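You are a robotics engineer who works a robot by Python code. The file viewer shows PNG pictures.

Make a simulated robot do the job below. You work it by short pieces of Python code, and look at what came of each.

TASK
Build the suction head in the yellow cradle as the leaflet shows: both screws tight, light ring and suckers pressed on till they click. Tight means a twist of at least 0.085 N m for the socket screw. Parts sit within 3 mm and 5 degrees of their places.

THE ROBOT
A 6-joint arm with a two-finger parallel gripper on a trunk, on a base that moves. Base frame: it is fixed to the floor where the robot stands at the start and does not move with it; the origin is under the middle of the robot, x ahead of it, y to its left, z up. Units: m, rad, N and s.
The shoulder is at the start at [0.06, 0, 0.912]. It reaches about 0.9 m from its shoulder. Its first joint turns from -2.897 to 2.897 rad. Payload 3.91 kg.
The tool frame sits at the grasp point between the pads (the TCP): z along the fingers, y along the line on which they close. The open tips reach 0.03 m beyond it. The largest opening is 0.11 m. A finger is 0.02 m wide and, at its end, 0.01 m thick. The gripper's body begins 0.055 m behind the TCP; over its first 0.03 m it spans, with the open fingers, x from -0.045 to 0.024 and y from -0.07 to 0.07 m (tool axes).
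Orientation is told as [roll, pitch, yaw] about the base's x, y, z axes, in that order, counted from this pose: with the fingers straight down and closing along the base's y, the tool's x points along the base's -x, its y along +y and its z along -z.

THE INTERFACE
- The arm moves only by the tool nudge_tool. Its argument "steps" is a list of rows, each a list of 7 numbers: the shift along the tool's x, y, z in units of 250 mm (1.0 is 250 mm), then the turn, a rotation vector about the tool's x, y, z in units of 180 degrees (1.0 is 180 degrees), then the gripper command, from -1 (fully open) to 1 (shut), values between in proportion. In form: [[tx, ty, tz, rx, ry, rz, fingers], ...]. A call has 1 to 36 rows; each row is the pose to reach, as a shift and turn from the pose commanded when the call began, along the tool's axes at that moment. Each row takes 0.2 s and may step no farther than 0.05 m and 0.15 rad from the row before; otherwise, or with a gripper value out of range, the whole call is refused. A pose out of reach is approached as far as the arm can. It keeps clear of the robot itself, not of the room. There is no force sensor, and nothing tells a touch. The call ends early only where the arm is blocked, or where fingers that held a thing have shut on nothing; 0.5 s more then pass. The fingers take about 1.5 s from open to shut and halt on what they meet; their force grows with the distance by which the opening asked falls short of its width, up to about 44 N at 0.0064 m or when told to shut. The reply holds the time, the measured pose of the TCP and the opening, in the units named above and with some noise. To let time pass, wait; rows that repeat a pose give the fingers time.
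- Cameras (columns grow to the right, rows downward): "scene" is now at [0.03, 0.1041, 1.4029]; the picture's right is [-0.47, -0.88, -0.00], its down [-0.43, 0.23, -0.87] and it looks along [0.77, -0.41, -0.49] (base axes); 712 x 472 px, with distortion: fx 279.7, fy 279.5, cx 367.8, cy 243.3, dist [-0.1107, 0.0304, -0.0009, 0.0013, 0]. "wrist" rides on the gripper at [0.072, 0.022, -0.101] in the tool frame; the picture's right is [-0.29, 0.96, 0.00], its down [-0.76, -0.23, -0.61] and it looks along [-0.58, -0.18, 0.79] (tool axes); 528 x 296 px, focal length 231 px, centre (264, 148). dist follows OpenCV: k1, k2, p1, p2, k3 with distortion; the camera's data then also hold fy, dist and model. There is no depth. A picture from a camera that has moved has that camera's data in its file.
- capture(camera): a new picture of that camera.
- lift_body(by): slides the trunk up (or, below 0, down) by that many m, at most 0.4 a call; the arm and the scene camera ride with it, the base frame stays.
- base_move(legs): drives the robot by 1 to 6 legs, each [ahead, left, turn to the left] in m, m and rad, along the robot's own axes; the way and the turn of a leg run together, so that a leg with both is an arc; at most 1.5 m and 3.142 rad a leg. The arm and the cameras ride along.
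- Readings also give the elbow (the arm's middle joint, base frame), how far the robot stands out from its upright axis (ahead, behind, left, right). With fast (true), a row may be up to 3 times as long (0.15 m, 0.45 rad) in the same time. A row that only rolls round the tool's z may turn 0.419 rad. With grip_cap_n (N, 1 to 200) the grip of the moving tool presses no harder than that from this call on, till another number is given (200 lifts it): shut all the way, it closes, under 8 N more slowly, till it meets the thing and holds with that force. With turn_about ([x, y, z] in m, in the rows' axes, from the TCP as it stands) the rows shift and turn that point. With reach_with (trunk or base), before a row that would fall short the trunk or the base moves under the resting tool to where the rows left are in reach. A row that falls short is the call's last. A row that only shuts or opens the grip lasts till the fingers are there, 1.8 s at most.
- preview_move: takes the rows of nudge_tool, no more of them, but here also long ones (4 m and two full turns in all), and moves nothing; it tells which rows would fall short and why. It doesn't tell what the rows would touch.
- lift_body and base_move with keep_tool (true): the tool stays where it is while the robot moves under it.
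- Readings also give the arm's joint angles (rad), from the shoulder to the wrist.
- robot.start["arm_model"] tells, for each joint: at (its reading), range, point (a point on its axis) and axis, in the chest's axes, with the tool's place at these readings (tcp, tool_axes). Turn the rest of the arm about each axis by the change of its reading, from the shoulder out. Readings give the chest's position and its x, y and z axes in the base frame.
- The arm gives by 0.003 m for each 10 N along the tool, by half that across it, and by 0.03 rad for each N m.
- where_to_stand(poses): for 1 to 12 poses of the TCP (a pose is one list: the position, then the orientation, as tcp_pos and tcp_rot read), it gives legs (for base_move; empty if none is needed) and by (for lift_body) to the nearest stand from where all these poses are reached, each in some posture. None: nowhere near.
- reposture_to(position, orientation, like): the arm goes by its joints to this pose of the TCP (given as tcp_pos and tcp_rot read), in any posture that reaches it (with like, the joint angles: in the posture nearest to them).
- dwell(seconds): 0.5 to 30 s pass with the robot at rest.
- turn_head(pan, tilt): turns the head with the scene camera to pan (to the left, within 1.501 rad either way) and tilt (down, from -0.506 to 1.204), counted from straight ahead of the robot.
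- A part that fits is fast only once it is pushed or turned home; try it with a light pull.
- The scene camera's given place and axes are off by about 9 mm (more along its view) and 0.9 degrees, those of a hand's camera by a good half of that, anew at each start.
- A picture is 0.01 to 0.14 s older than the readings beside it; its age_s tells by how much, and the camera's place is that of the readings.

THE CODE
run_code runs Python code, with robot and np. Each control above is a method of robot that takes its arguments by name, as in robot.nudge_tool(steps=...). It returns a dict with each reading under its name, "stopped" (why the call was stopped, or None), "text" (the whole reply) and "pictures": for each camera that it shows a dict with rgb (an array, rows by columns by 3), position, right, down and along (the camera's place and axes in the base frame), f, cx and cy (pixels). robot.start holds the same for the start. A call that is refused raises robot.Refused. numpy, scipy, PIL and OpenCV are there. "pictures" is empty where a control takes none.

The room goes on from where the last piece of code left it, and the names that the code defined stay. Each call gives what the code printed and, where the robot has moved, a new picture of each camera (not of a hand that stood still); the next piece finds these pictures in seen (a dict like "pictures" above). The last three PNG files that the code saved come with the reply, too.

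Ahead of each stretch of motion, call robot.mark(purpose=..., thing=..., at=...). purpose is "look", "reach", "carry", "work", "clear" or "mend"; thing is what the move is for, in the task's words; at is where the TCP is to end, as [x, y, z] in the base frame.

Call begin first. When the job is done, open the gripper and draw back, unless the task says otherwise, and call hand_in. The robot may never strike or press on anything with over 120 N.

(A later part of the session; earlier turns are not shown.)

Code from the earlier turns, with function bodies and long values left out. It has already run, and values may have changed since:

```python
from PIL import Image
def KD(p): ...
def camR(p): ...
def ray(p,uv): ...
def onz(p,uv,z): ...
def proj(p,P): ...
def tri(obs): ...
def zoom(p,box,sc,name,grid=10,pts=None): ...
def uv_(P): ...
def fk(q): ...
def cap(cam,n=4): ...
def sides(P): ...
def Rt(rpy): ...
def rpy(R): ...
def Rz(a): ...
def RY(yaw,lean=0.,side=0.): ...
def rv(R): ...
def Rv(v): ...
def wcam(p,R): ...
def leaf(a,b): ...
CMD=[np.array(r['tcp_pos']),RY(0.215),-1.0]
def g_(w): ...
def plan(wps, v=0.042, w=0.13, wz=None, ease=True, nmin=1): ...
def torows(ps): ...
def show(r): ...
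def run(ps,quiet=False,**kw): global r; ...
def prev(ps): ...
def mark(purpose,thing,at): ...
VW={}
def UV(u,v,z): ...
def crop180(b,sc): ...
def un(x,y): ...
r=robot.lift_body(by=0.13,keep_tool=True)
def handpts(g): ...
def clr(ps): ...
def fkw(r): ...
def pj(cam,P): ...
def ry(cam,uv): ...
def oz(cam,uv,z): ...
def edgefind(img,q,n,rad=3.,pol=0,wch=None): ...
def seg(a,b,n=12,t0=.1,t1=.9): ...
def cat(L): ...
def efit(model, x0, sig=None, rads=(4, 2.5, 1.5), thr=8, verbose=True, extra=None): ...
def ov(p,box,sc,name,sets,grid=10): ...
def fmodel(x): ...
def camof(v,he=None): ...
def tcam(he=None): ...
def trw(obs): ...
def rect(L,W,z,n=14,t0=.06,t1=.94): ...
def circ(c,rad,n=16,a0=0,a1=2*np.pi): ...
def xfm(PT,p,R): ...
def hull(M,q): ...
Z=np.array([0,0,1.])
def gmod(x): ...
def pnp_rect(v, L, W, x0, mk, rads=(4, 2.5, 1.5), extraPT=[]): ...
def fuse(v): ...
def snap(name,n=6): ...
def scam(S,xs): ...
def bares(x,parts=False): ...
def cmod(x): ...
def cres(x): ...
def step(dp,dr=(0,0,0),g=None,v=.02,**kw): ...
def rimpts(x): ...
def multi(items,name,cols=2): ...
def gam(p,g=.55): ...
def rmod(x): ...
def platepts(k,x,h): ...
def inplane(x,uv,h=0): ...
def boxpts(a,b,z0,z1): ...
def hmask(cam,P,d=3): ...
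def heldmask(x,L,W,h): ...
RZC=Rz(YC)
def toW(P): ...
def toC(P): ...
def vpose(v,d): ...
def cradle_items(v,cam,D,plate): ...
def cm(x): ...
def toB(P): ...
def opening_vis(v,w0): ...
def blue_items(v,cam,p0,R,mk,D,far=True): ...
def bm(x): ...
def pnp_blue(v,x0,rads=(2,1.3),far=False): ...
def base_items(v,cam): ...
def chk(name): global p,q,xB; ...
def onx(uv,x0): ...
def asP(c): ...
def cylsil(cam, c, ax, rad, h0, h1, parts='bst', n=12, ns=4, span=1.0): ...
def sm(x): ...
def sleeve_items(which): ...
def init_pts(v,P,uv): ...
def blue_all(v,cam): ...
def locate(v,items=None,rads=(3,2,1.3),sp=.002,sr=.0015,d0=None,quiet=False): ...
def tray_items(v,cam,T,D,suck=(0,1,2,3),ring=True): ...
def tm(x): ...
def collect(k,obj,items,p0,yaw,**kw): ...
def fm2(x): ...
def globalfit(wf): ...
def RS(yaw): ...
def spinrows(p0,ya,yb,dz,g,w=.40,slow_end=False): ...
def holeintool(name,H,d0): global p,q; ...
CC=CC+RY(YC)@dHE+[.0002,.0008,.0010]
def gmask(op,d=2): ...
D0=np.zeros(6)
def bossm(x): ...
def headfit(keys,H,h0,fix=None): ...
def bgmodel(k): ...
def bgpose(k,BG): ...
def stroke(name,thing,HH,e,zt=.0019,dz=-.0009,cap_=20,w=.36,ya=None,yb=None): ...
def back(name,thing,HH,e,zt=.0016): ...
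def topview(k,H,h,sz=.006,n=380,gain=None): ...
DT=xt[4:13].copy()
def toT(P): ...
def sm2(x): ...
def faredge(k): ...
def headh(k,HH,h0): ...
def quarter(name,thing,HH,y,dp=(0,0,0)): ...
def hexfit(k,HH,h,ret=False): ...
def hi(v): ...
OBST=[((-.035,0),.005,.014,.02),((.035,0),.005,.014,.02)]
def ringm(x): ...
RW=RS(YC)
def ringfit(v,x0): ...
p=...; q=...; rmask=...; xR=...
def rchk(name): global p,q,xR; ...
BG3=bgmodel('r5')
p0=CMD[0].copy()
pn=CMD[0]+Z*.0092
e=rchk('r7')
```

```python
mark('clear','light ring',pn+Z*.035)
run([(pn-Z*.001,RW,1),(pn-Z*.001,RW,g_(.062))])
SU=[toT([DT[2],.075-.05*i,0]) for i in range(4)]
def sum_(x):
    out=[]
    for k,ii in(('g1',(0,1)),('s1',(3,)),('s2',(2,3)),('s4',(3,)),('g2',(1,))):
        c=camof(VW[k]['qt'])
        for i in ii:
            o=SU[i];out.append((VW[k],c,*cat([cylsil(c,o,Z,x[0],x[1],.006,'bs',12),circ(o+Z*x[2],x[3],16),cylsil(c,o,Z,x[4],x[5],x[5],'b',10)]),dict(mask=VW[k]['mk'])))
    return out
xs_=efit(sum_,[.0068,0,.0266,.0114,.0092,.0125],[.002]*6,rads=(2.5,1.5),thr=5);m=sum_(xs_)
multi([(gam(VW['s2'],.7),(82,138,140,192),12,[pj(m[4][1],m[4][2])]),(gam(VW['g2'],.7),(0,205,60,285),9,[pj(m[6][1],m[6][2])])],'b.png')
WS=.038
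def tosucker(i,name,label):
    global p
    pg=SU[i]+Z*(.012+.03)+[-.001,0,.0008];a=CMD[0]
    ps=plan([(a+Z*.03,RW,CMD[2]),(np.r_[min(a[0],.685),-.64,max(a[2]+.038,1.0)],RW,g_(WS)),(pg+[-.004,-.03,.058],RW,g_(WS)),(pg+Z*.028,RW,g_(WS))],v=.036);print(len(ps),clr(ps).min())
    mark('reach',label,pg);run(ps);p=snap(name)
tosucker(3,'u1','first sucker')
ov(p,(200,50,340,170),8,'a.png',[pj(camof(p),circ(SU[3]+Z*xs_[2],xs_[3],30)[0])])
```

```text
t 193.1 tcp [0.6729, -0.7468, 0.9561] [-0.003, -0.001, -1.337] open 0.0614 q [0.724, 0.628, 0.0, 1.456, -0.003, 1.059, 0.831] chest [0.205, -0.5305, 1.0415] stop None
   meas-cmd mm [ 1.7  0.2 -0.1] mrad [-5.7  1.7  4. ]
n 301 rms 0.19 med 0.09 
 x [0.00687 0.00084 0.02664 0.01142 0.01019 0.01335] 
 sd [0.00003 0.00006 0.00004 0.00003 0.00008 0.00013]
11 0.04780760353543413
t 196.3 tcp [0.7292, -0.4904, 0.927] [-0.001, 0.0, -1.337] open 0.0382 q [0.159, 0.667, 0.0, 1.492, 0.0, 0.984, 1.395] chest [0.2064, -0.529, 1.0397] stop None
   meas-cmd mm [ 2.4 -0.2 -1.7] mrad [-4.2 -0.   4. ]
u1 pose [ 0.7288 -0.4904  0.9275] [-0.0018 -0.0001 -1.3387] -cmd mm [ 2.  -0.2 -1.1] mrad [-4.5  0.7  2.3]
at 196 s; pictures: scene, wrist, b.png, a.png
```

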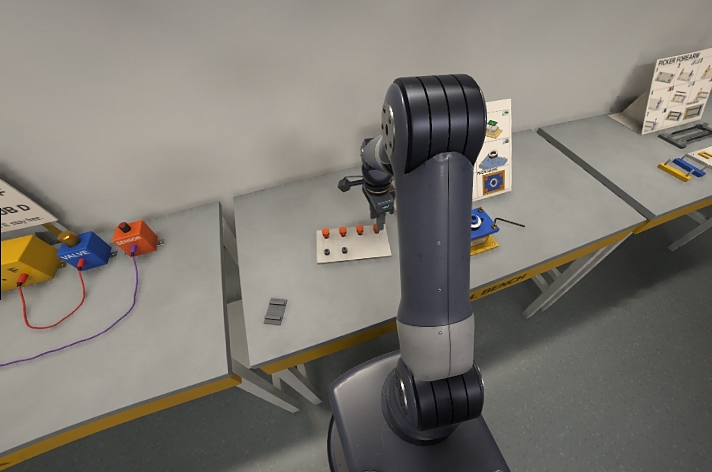

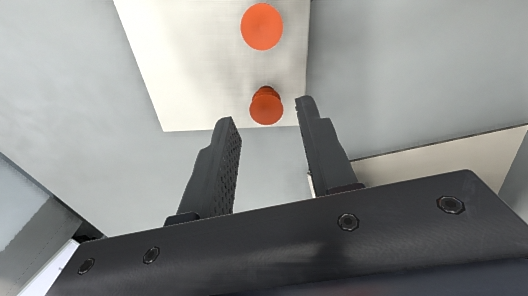

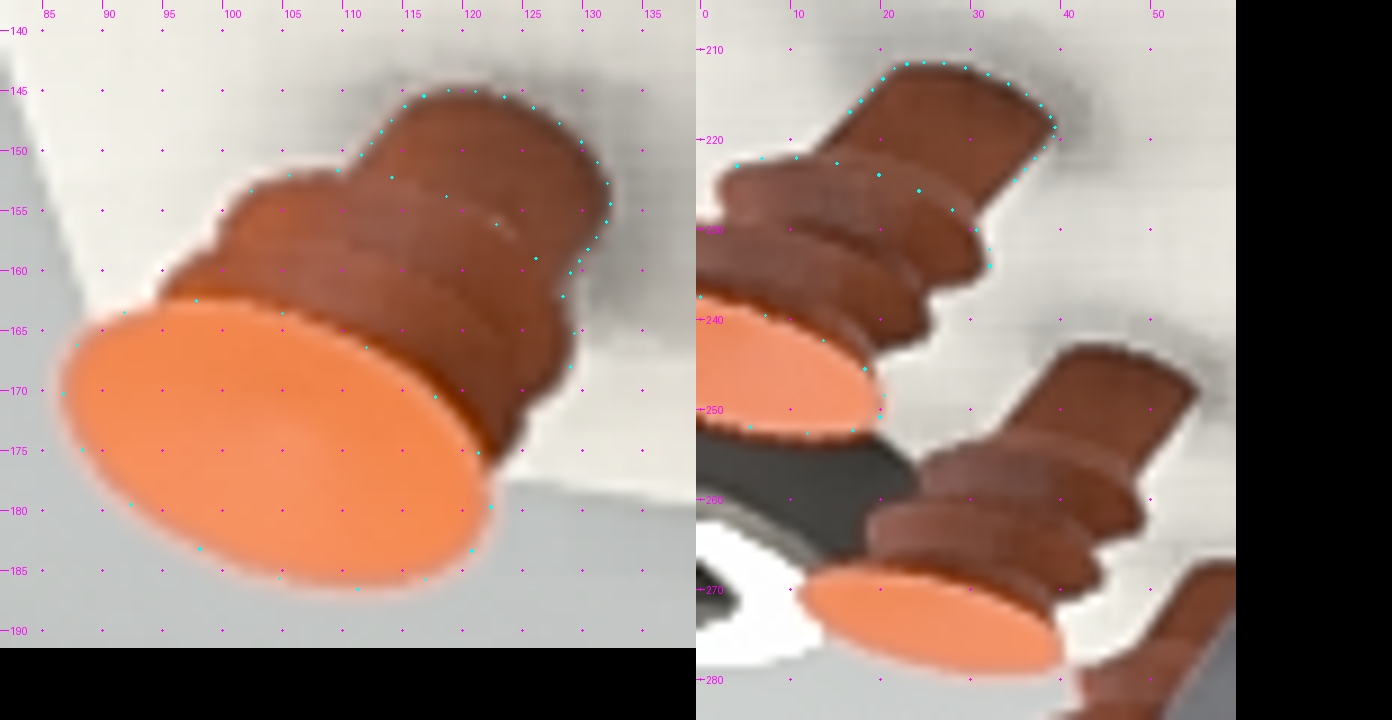

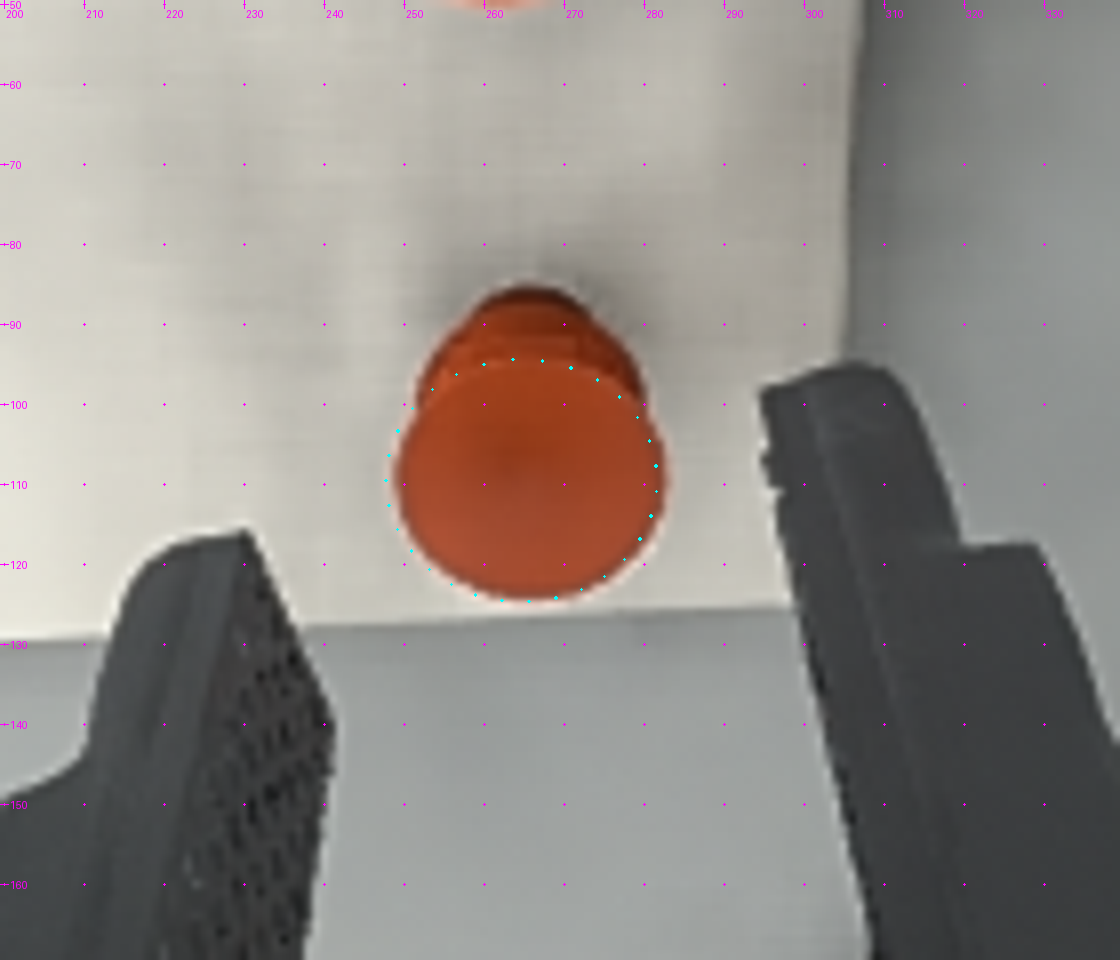

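```python
SH=xs_[2]
def suck_items(v,cam,o,ax,mk):
    ax=np.array(ax)/np.linalg.norm(ax)
    return [(v,cam,*cat([cylsil(cam,o,ax,xs_[0],xs_[1],.006,'b',12,span=.5),cylsil(cam,o,ax,xs_[3],SH,SH,'t',24)]),dict(mask=mk)),
            (v,cam,*cylsil(cam,o,ax,xs_[3],SH,SH,'n',16),dict(mask=mk)),(v,cam,*cylsil(cam,o,ax,xs_[4],xs_[5],xs_[5],'b',14,span=.8),dict(mask=mk))]
def suckfit(v,x0,sz=.0007,st=.03):
    mk=gmask(v['r']['opening'],1)
    mod=lambda x:suck_items(v,tcam(),x[:3],[x[3],x[4],-1],mk)
    x=efit(mod,x0,[.003,.003,sz,st,st],rads=(3,2,1.2),thr=5,verbose=False);v['rp']=np.vstack([pj(m[1],m[2])[o[2]] for m,o in zip(mod(x),efit.obs)]);print('  sucker bottom in tool',np.round(x*1e3,2),len(v['rp']));return x
def smask(x): return hmask(tcam(),np.r_[circ(x[:3],.007,20)[0],circ(x[:3]-Z*.013,.0105,20)[0],circ(x[:3]-Z*SH,.0118,20)[0]],2)
def grabsucker(i,name,label):
    global p,xS
    x=suckfit(p,np.r_[p['R'].T@(SU[i]-p['p']),0,0],st=.003)
    assert len(p['rp'])>35
    pg=CMD[0]+p['R']@(x[:3]-[0,0,.039]);mark('reach',label,pg)
    run(plan([(pg+Z*.016,RW,g_(WS-.004)),(pg,RW,g_(WS-.004))],v=.018)+[(pg,RW,1)],grip_cap_n=25)
    p=snap(name);xS=suckfit(p,[0,0,p['p'][2]-SU[i][2],0,0])
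    return .019<r['opening']<.024 and abs(xS[0])<.003
def schk(name):
    global p,q,xS
    p=snap(name);xS=suckfit(p,xS,sz=.0003);p['hm']=smask(xS);q=locate(p,d0=D0,rads=(4,2.5,1.5,1.2));e=toC(q['p']+q['R']@xS[:3])-NP;print('  sucker bottom over flange mm',np.round(e*1e3,2));return e
def carrysucker(name,label,hz=.0):
    ph=toW(NP)+Z*(.008+.005)-RW@xS[:3]+[-.0013,.0005,0];a=CMD[0];top=CC[2]+.014+.032+.039+.012
    ps=plan([(a+[0,-.002,.035],RW,1),(np.r_[.70,min(a[1]-.08,-.53),top-.005],RW,1),(np.r_[ph[0]-.006,ph[1]+.04,top],RW,1),(ph+[0,.002,.014],RW,1),(ph,RW,1)],v=.034)
    print(len(ps),clr(ps).min(),np.round(toC([a[0]-Z*.039 for a in ps[-8:]])*1e3).tolist())
    mark('carry',label,ph);run(ps);e=schk(name)
    ov(p,(120,0,400,220),5,'a.png',[p['pts'],p['rp']]);return e
OBST=OBST[:2]+[((0,0),.026,.014,.028)]
NP=np.array([.054,.034,.0183])
if grabsucker(3,'u2','first sucker'): e=carrysucker('u3','first sucker')
```

```text
sucker bottom in tool [ 0.71  0.13 69.12  0.1  -0.04] 60
t 198.8 tcp [0.7279, -0.4912, 0.8974] [-0.001, 0.002, -1.337] open 0.0201 q [0.159, 0.719, 0.0, 1.515, 0.002, 0.906, 1.395] chest [0.2064, -0.529, 1.0397] stop None
   meas-cmd mm [ 1.2 -1.7 -1.1] mrad [-2.3  0.4  4. ]
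u2 pose [ 0.7277 -0.4903  0.8974] [ 0.0004  0.002  -1.339 ] -cmd mm [ 1.  -0.8 -1.1] mrad [-2. -1.  2.]
  sucker bottom in tool [ 0.38  0.28 38.93 -9.08  4.71] 38
13 0.056446725972023944 [[-133.0, 60.0, 55.0], [-100.0, 54.0, 56.0], [-67.0, 48.0, 57.0], [-34.0, 43.0, 58.0], [-0.0, 38.0, 58.0], [33.0, 34.0, 55.0], [52.0, 33.0, 43.0], [54.0, 33.0, 31.0]]
t 201.9 tcp [0.7179, -0.7932, 0.9755] [-0.001, 0.002, -1.337] open 0.0201 q [0.763, 0.749, 0.0, 1.18, 0.002, 1.215, 0.791] chest [0.2068, -0.5304, 1.0393] stop None
   meas-cmd mm [ 1.7 -0.8 -1.8] mrad [-2.3  0.4  4. ]
u3 pose [ 0.7179 -0.7927  0.9755] [-0.0007  0.0029 -1.3391] -cmd mm [ 1.7 -0.3 -1.8] mrad [-1.4  0.4  1.9]
  sucker bottom in tool [  0.49   0.02  38.94 -16.75  15.09] 38
  loc d mm [-0.7  0.6  0.8 -6.7  0.5  0.5] n 77 med 0.18
  sucker bottom over flange mm [-0.68 -0.47 11.95]
at 202 s; pictures: scene, wrist, a.png
```

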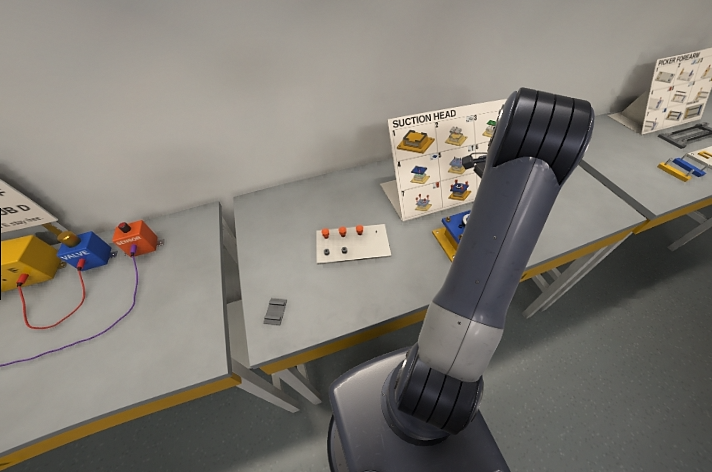

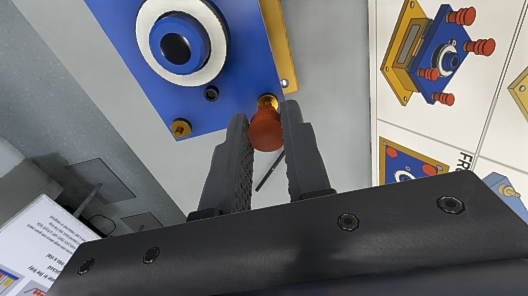

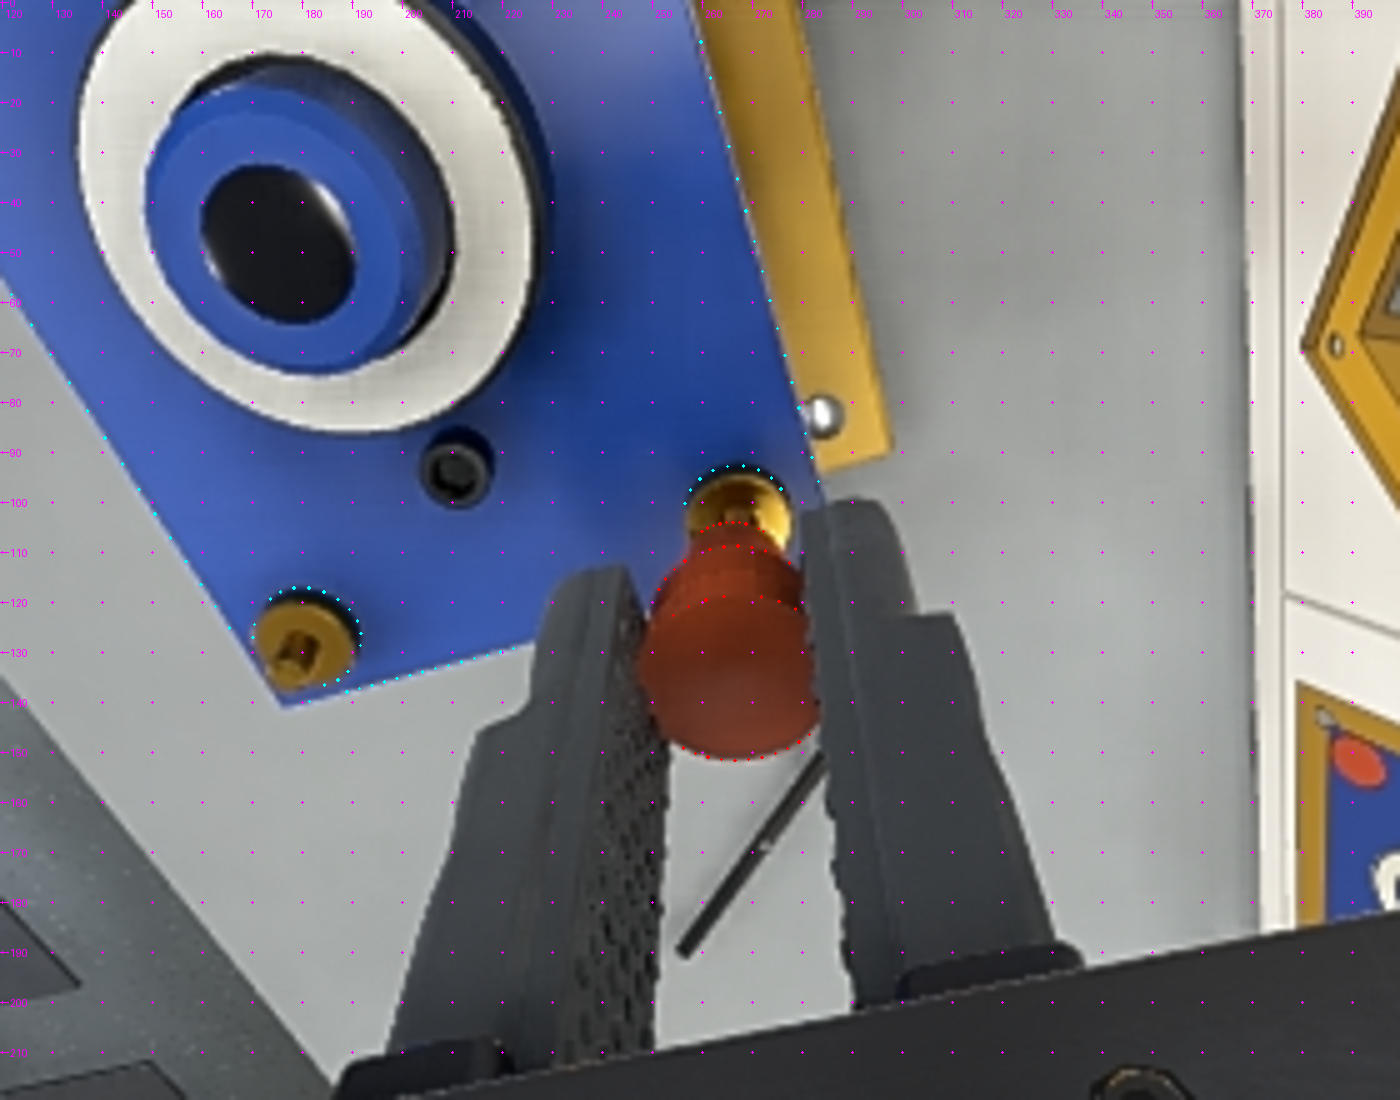

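```python
def lowersucker(n,label,e):
    p0=CMD[0]-RZC@(e*[1,1,0]);h=e[2]-.0055;mark('carry',label,p0-Z*e[2])
    run([(p0-Z*h*f,RW,1) for f in(.25,.6,1)]);e=schk(n+'a')
    if e[2]<.0068:
        p0=CMD[0].copy();h=e[2]+.0015;mark('work',label,p0-Z*e[2])
        run([(p0-Z*h*f,RW,1) for f in(.4,.75,1)]);e=schk(n+'b')
    ov(p,(200,60,340,170),8,'a.png',[p['pts'],p['rp']]);return e
e=lowersucker('u4','first sucker',e)
```

```text
t 202.9 tcp [0.718, -0.7938, 0.9735] [0.001, 0.004, -1.337] open 0.0201 q [0.763, 0.754, 0.0, 1.18, 0.003, 1.208, 0.789] chest [0.2065, -0.5301, 1.0394] stop None
   meas-cmd mm [ 1.1 -0.9  2.6] mrad [ 0.1 -1.1  4. ]
u4a pose [ 0.7183 -0.7931  0.9733] [ 0.0017  0.0035 -1.3379] -cmd mm [ 1.4 -0.1  2.4] mrad [-0.2 -1.8  3.1]
  sucker bottom in tool [  1.1    0.33  38.59 -34.33   8.78] 40
  loc d mm [-0.4  0.6  0.5 -5.2 -0.1 -0.4] n 78 med 0.16
  sucker bottom over flange mm [-0.8   0.48  9.71]
at 203 s; pictures: scene, wrist, a.png
```

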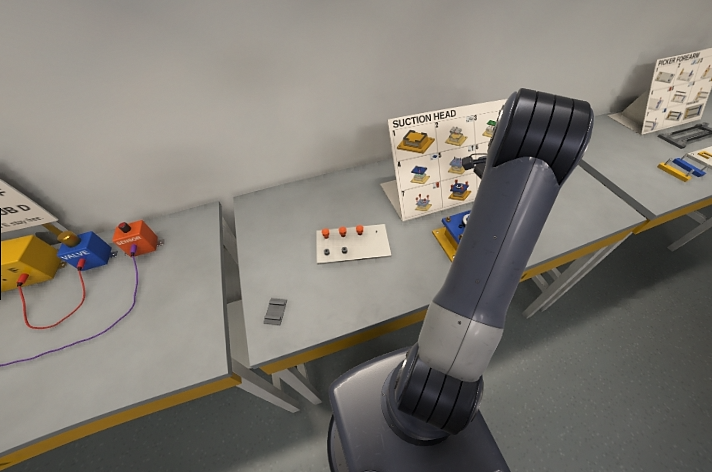

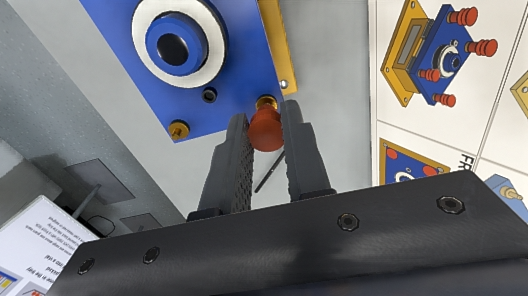

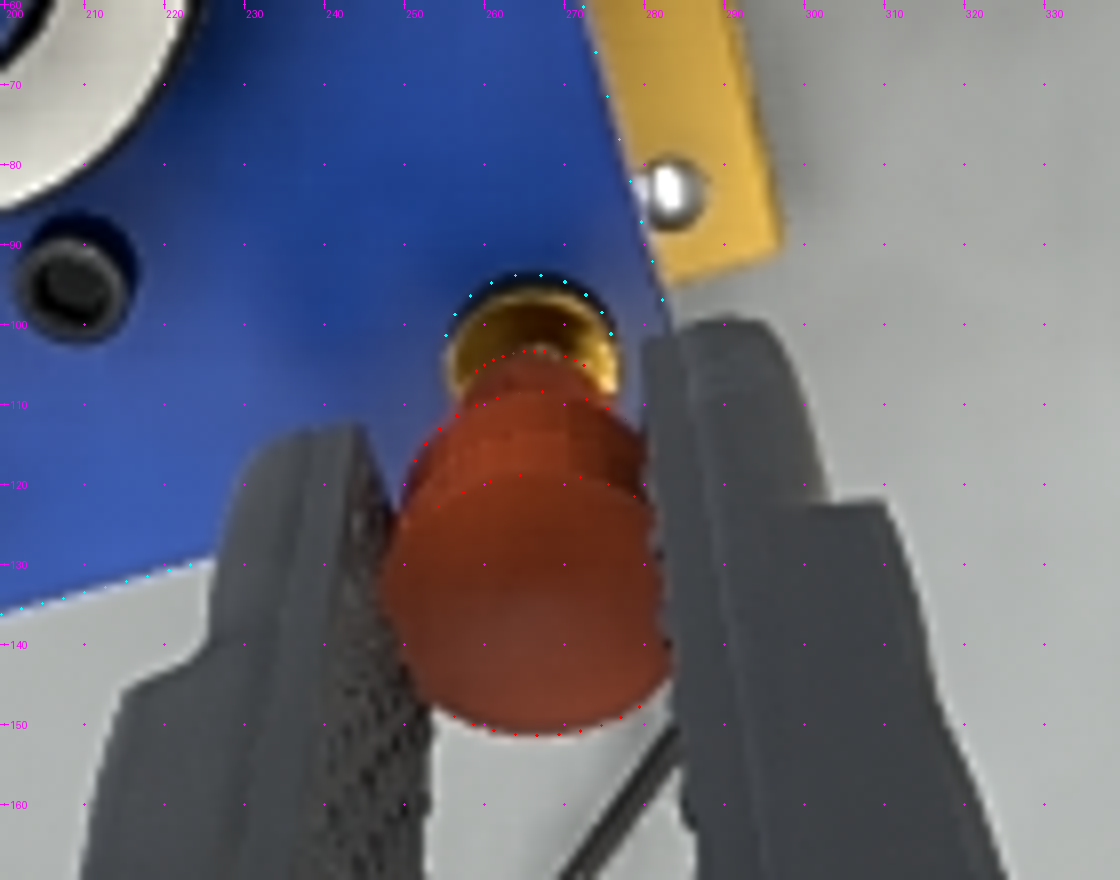

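```python
multi([(VW['t7'],(305,110,345,150),13),(VW['t7'],(135,155,175,195),13),(VW['t19'],(78,50,122,90),12),(VW['r5'],(155,30,195,70),13),(gam(VW['u3']),(246,85,286,125),13),(gam(VW['u4a']),(246,85,286,125),13)],'b.png',3)
def nipm(x):
    out=[]
    for k,(sx,sy) in(('t7',(1,-1)),('t7',(-1,1)),('t19',(-1,-1)),('r5',(1,-1)),('t16',(1,1)),('s11',(-1,1)),('t19',(1,1))):
        c=camof(VW[k]['q']);o=toW([sx*.054,sy*.034,.014]);out.append((VW[k],c,*cat([cylsil(c,o,Z,x[0],0,x[1],'t',8),cylsil(c,o,Z,.0075,0,x[2],'n',12)]),dict(mask=VW[k]['mk'])))
    return out
xn=efit(nipm,[.0025,.0125,.0042],[.001,.002,.001],rads=(2.5,1.5))
def topm(x):
    out=[]
    for k in('b8','s4','s8','t16','t19','r5'):
        c=camof(VW[k]['q']);out.append((VW[k],c,*circ(toW([0,0,.014+x[0]]),x[1],24),dict(mask=VW[k]['mk'],pol=-1)))
    return out
xl=efit(topm,[.0241,.00786],[.002,.001])
def blue2(v,cam):
    o=toW([0,0,.014]);return blue_all(v,cam)+[(v,cam,*circ(o+Z*xl[0],xl[1],30),dict(mask=v['m0'],pol=-1)),
       (v,cam,*cat([cylsil(camof(v),toW([sx*.054,sy*.034,.014]),Z,.0075,0,xn[2],'n',14) for sx in(-1,1) for sy in(-1,1)]),dict(mask=v['mf'],wch=(1,0,0)))]
for k,xs0 in(('u3',[.0005,0,.0389,-.015,.01]),('u4a',xS)):
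    v=VW[k];x=suckfit(v,xs0,sz=.0002)
    for sr in(.0004,.0015,.01):
        qq=locate(v,items=blue2,sr=sr);print(k,sr,np.round((toC(qq['p']+qq['R']@x[:3])-NP)*1e3,2))
```

```text
n 132 rms 0.56 med 0.40 
 x [0.00258 0.0133  0.00481] 
 sd [0.00012 0.00016 0.00008]
n 14 rms 0.42 med 0.25 
 x [0.02428 0.0081 ] 
 sd [0.00012 0.00007]
  sucker bottom in tool [  0.53  -0.04  38.91 -18.17  18.4 ] 36
  loc d mm [-0.7  0.1  0.6 -0.2  0.1  0.1] n 87 med 0.25
u3 0.0004 [-0.5  -0.59 11.82]
  loc d mm [-0.7  0.7  0.7 -6.4  0.4  2.2] n 86 med 0.23
u3 0.0015 [-0.8  -0.52 11.86]
  loc d mm [ -0.6   1.4   0.6 -14.3   1.8   5.1] n 87 med 0.22
u3 0.01 [-1.14 -0.41 11.83]
  sucker bottom in tool [  1.2    0.34  38.5  -36.3    9.66] 39
  loc d mm [-0.4  0.2  0.2 -0.2  0.1  0.1] n 93 med 0.25
u4a 0.0004 [-0.74  0.47  9.55]
  loc d mm [-0.3  0.9  0.2 -7.7  1.1  3. ] n 95 med 0.22
u4a 0.0015 [-1.14  0.58  9.59]
  loc d mm [ -0.3   1.3   0.3 -12.8   1.8   4.2] n 93 med 0.19
u4a 0.01 [-1.32  0.65  9.63]
at 203 s; pictures: b.png
```

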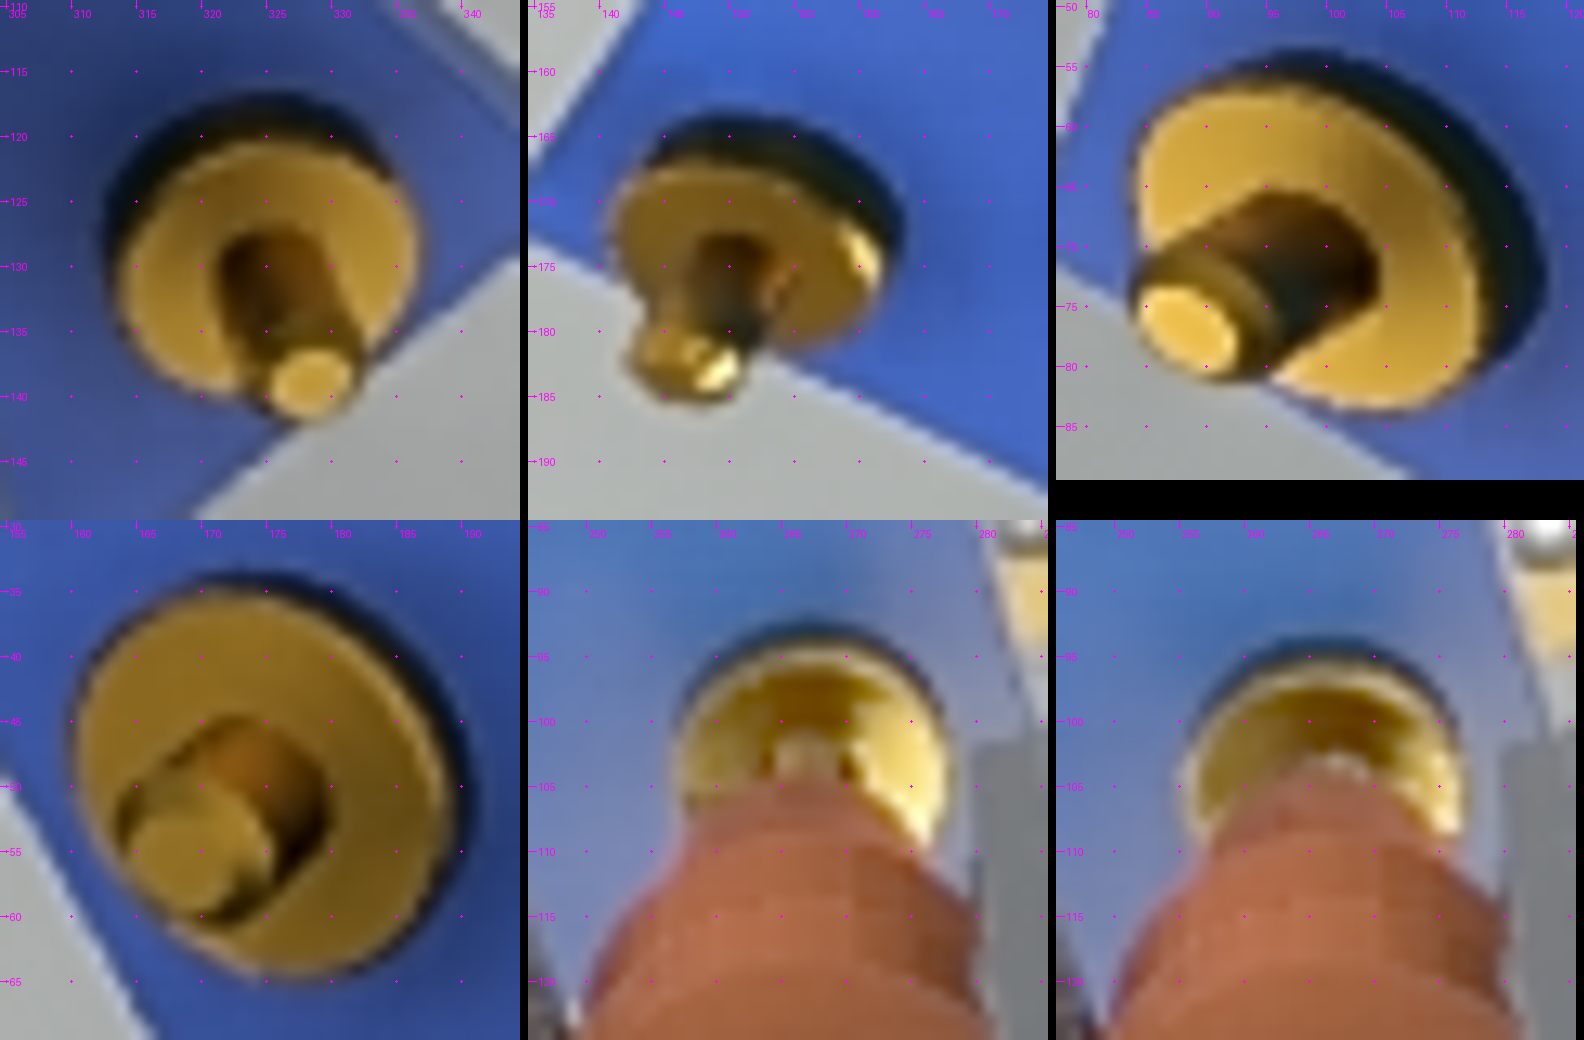

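```python
for k,uv,(sx,sy) in(('t7',(328.4,139.2),(1,-1)),('t19',(88.4,77.1),(-1,-1)),('r5',(168.7,55.3),(-1,-1))):
    for h in(.013,.014,.015): print(k,h,np.round((toC(oz(camof(VW[k]['q']),uv,CC[2]+.014+h))[0]-[sx*.054,sy*.034,0])*1e3,2))
v=VW['u4a'];qq=locate(v,items=blue2,sr=.0015);c=camof(qq);o=toW([.054,.034,.014]);dn=(c[0]-o)*[1,1,0];dn/=np.linalg.norm(dn)
print('flange foot near',pj(c,o+dn*.0075),'top near',pj(c,o+dn*.0075+Z*.0045),'nipple foot near',pj(c,o+dn*.003+Z*.0045),'top centre',pj(c,o+Z*.014))
for h in(.013,.014,.015):print('centred sucker near edge at',h,pj(c,o+Z*h+dn*.0069))
for k in('u2','u3','u4a'):
    print(k,'stem',edgefind(VW[k]['f32'],np.array([[u,104.] for u in(264,266,268)]),np.tile([0,1.],(3,1)),2.5,wch=(0,-1,0))[0][:,1],'lip far',edgefind(VW[k]['f32'],np.array([[u,151.] for u in(264,266,268)]),np.tile([0,1.],(3,1)),2.5,wch=(0,1,0))[0][:,1])
S5=cap('scene',8);zoom(S5,(350,218,395,250),20,'a.png',0)
```

```text
t7 0.013 [-0.32 -0.9  27.  ]
t7 0.014 [-0.   -0.18 28.  ]
t7 0.015 [ 0.31  0.53 29.  ]
t19 0.013 [-0.44 -1.14 27.  ]
t19 0.014 [-0.09 -0.35 28.  ]
t19 0.015 [ 0.26  0.44 29.  ]
r5 0.013 [-0.17 -0.44 27.  ]
r5 0.014 [-0.32  0.02 28.  ]
r5 0.015 [-0.46  0.49 29.  ]
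  loc d mm [-0.3  0.9  0.2 -7.7  1.1  3. ] n 95 med 0.22
flange foot near [[265.4651  94.2588]] top near [[265.4964  97.092 ]] nipple foot near [[265.5636 103.1855]] top centre [[265.6815 113.8686]]
centred sucker near edge at 0.013 [[265.5689 103.6635]]
centred sucker near edge at 0.014 [[265.5767 104.374 ]]
centred sucker near edge at 0.015 [[265.5847 105.0922]]
u2 stem [104.4649 103.9014 104.2597] lip far [151.4678 151.504  151.4922]
u3 stem [102.6892 104.1332 104.3406] lip far [151.477  151.492  151.4791]
u4a stem [106.5826 103.8637 104.4533] lip far [151.4755 151.4886 151.4804]
at 203 s; pictures: a.png
```

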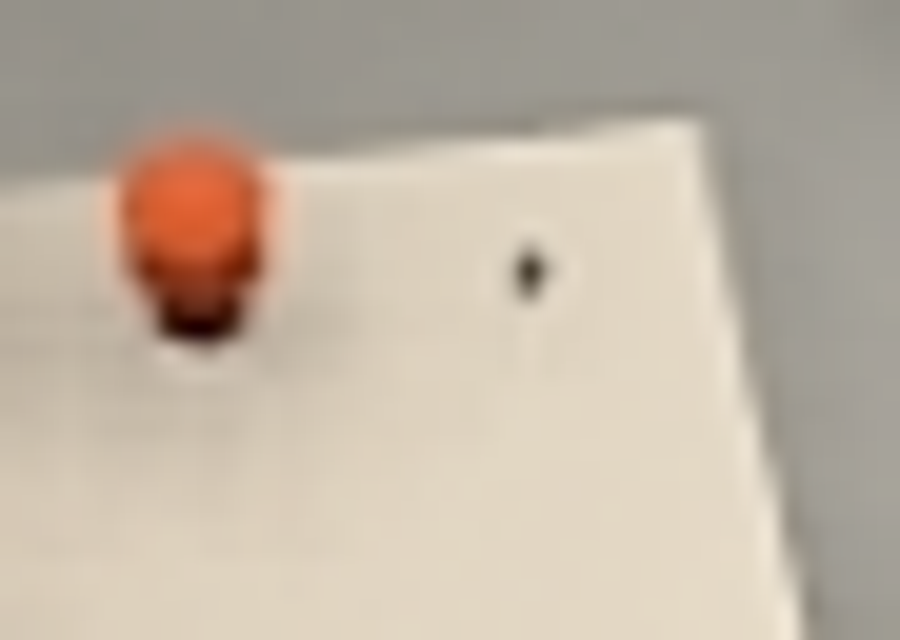

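```python
p=snap('u4c',10)
Image.fromarray(p['rgb']).resize((1584,888),Image.BICUBIC).save('a.png')
zoom(p,(210,60,330,170),9,'b.png',grid=10)
print(list(VW.keys())[-10:])
```

```text
u4c pose [ 0.7183 -0.7931  0.9733] [ 0.0017  0.0035 -1.3379] -cmd mm [ 1.4 -0.1  2.4] mrad [-0.2 -1.8  3.1]
['r3', 'r4', 'r5', 'r6', 'r7', 'u1', 'u2', 'u3', 'u4a', 'u4c']
at 203 s; pictures: a.png, b.png
```

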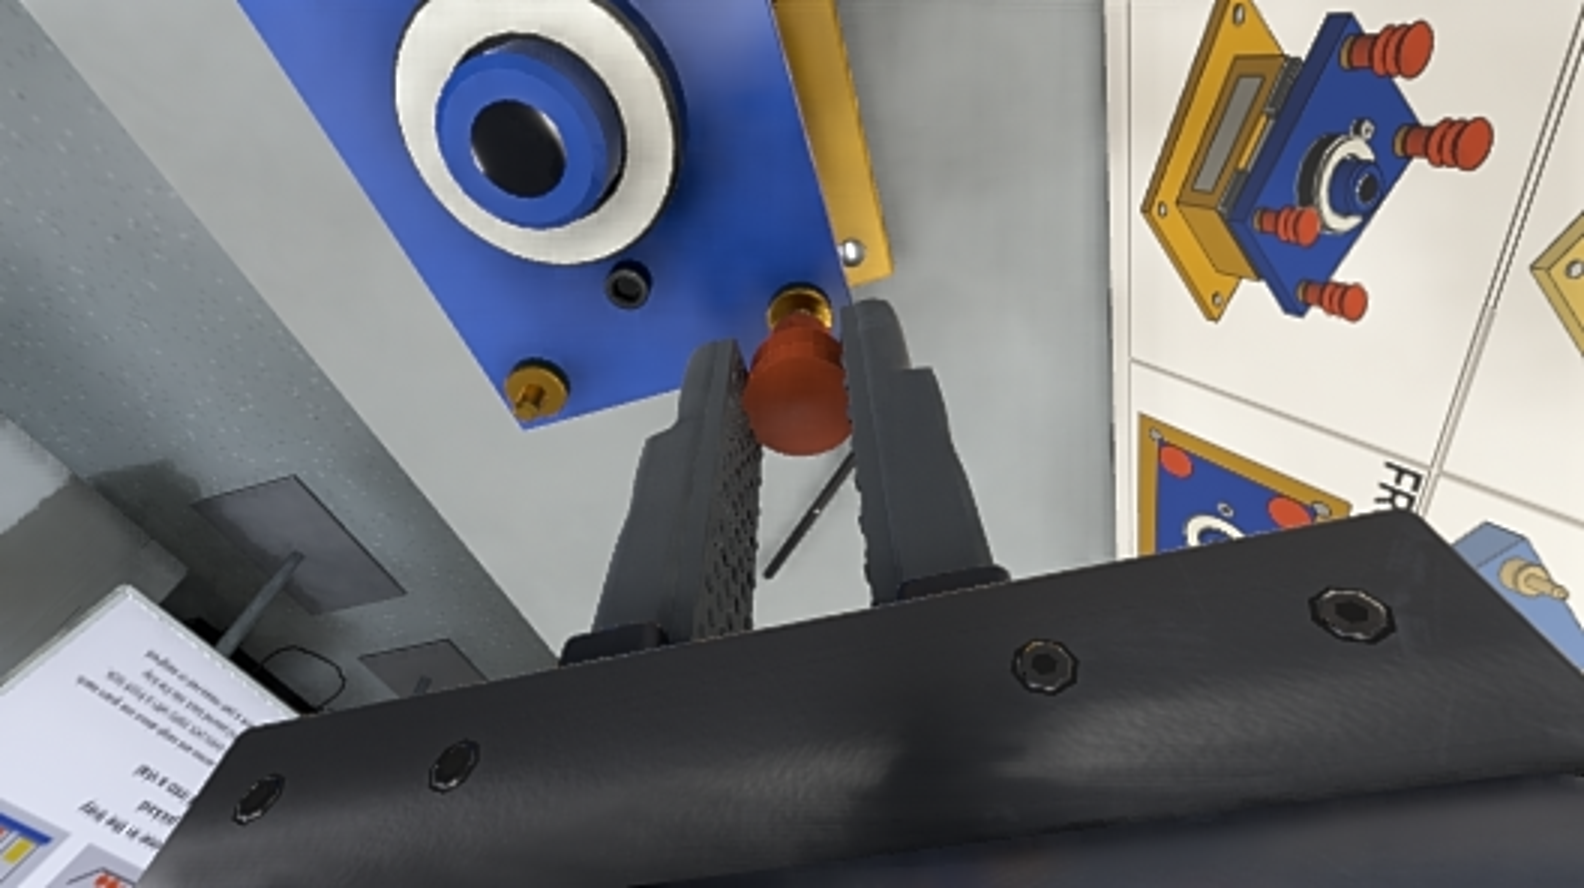

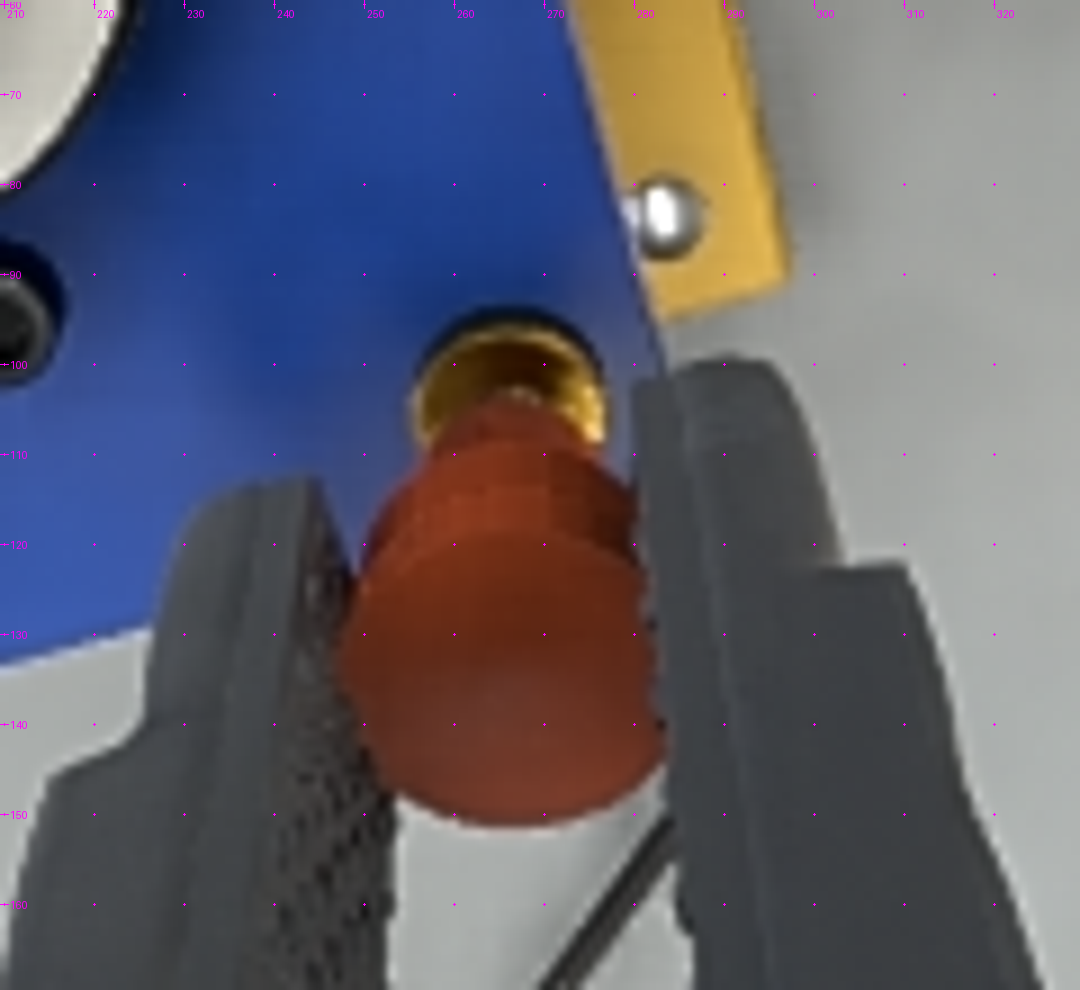

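```python
for n in ['r6','r7','u1','u2','u3','u4a','u4c']:
    v=VW[n];print(n,np.round(RZC.T@(v['p']-v['cmd'][0])*1e3,2),np.round(toC(v['cmd'][0])*1e3,2),np.round(RZC.T@rv(v['R']@v['cmd'][1].T)*1e3,1))
multi([(p,(160,110,200,150),14),(p,(485,170,528,215),12),(p,(440,0,505,65),8),(VW['u3'],(240,80,290,130),11)],'a.png')
```

```text
r6 [0.68 0.98 8.8 ] [-0.7  -0.96 40.86] [ 0.1 -3.9  1.6]
r7 [ 0.3   1.13 -1.88] [-0.7  -0.96 52.86] [-2.6 -5.3  2.6]
u1 [ 0.66  1.87 -1.13] [-238.06  111.69   21.57] [-1.8 -4.2  2.3]
u2 [ 1.04  0.79 -1.11] [-238.76  111.77   -8.55] [ 0.5 -2.1  2. ]
u3 [ 0.68  1.58 -1.81] [53.76 32.58 70.23] [-0.7 -1.2  1.9]
u4a [0.45 1.35 2.37] [54.43 33.04 63.78] [ 1.7 -0.6  3.1]
u4c [0.45 1.35 2.37] [54.43 33.04 63.78] [ 1.7 -0.6  3.1]
at 203 s; pictures: a.png
```

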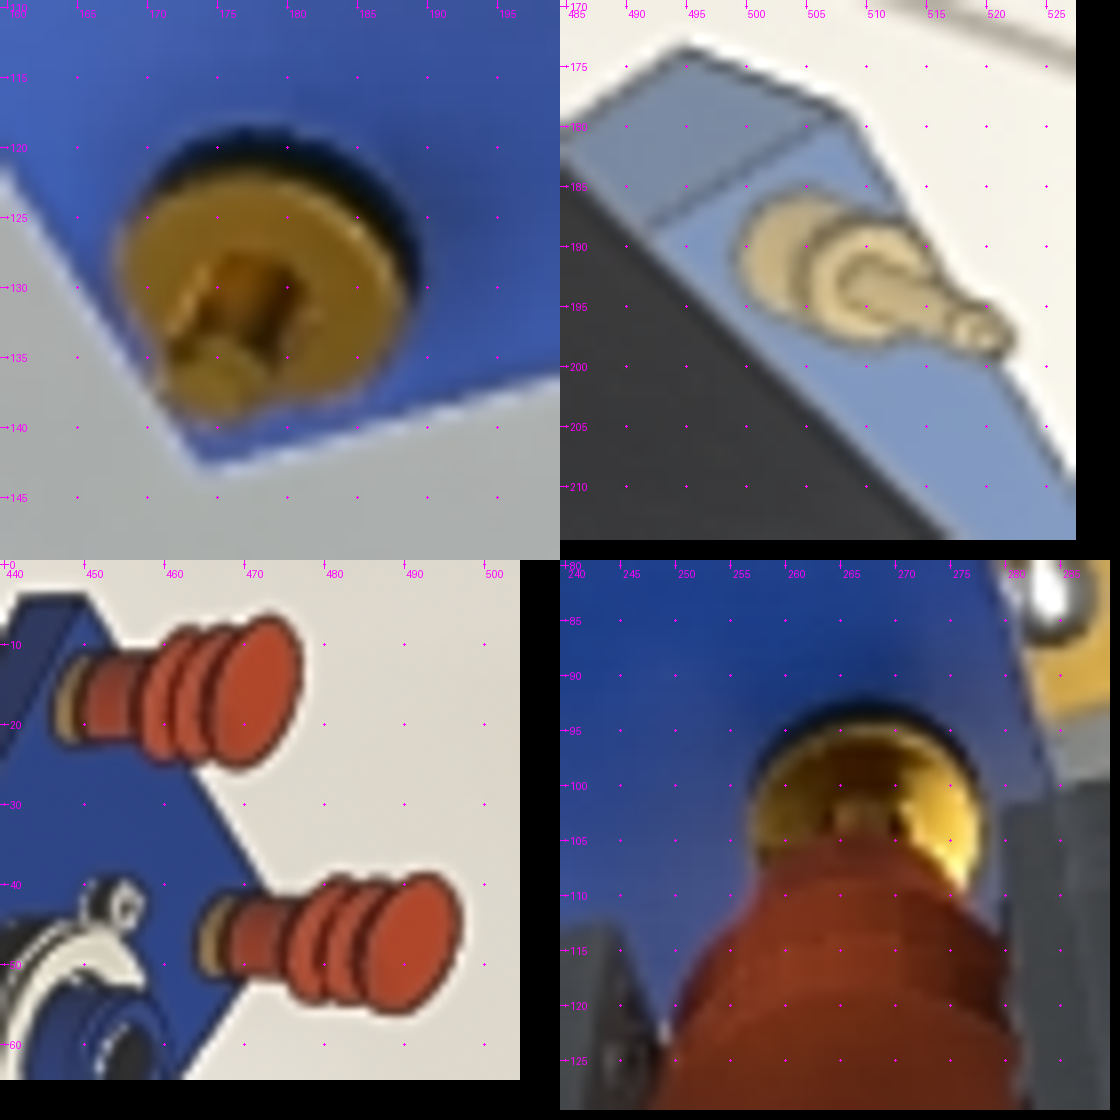

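```python
print(xs_,SH)
a=CMD[0].copy();d=RZC@np.array([.0009,-.0004,0])
mark('work','first sucker',a+d-Z*.006)
run([(a+Z*.0036+d*.3,RW,1),(a+Z*.004+d,RW,1),(a+Z*.002+d,RW,1),(a+d,RW,1)])
xS=np.array([.00045,.0002,.0389,0,0])
def schk(name):
    global p,q,xS
    p=snap(name);xS=suckfit(p,xS,sz=.0002,st=.004);p['hm']=smask(xS);q=locate(p,d0=D0,rads=(4,2.5,1.5,1.2));e=toC(q['p']+q['R']@xS[:3])-NP;print('  sucker bottom over flange mm',np.round(e*1e3,2),'give',np.round(RZC.T@(p['p']-CMD[0])*1e3,1));return e
e=schk('u5');ov(p,(200,60,340,170),8,'a.png',[p['pts'],p['rp']])
```

```text
[0.0069 0.0008 0.0266 0.0114 0.0102 0.0133] 0.02663599067280558
t 203.8 tcp [0.7176, -0.7943, 0.9736] [0.003, 0.007, -1.337] open 0.0201 q [0.766, 0.754, 0.0, 1.178, 0.007, 1.21, 0.785] chest [0.2065, -0.53, 1.0394] stop None
   meas-cmd mm [ 0.9 -0.4  2.7] mrad [ 3.5 -2.3  4. ]
u5 pose [ 0.7179 -0.7933  0.9733] [ 0.0037  0.0061 -1.3379] -cmd mm [1.2 0.6 2.4] mrad [ 2.8 -3.2  3.1]
  sucker bottom in tool [  0.5    0.34  38.83 -12.04   0.36] 39
  loc d mm [ -0.3   2.4   0.8 -25.3   0.7  11.3] n 75 med 0.18
  sucker bottom over flange mm [-1.17  0.5   9.8 ] give [-0.3  1.3  2.4]
at 204 s; pictures: scene, wrist, a.png
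```

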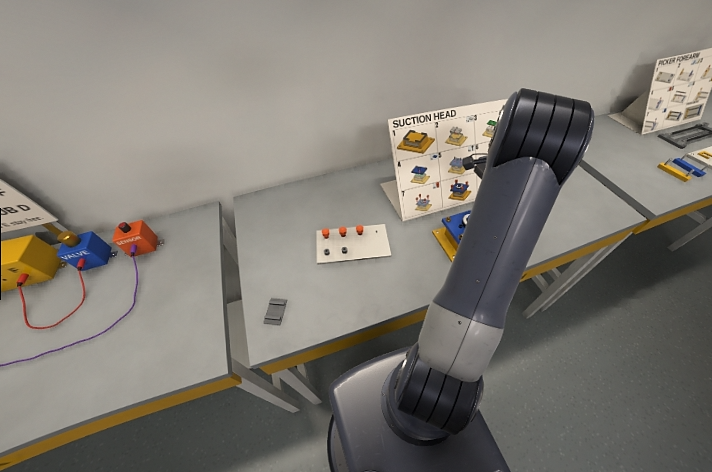

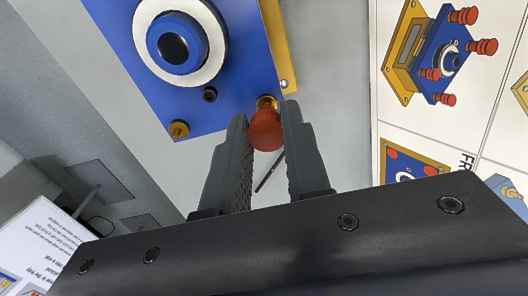

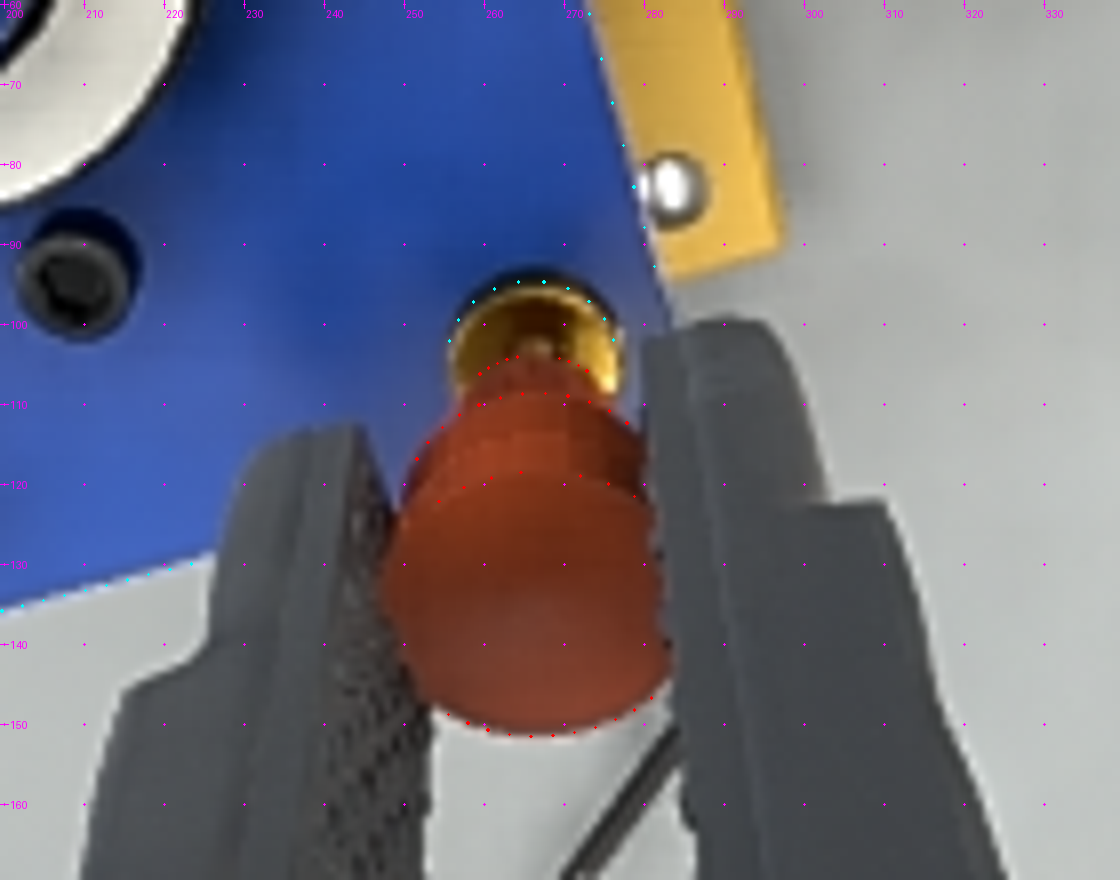

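```python
a=CMD[0].copy()
mark('mend','first sucker',a+Z*.0058)
run([(a+Z*.004,RW,1),(a+Z*.0058,RW,1)])
e=schk('u6');ov(p,(230,70,300,130),16,'a.png',[p['pts'],p['rp']])
```

```text
t 205.0 tcp [0.7179, -0.7939, 0.9772] [0.001, 0.003, -1.337] open 0.0201 q [0.764, 0.75, 0.0, 1.173, 0.002, 1.218, 0.789] chest [0.2067, -0.5304, 1.0393] stop None
   meas-cmd mm [ 1.2 -0.   0.5] mrad [-0.8 -1.3  4. ]
u6 pose [ 0.7179 -0.794   0.9774] [ 0.0015  0.003  -1.3392] -cmd mm [ 1.2 -0.1  0.7] mrad [-0.7 -1.8  1.8]
  sucker bottom in tool [  0.51   0.3   38.82 -12.32   1.36] 41
  loc d mm [  0.3   1.2  -0.1 -11.    0.5   8.9] n 77 med 0.20
  sucker bottom over flange mm [ 0.33  0.56 12.98] give [0.3 1.1 0.7]
at 205 s; pictures: scene, wrist, a.png
```

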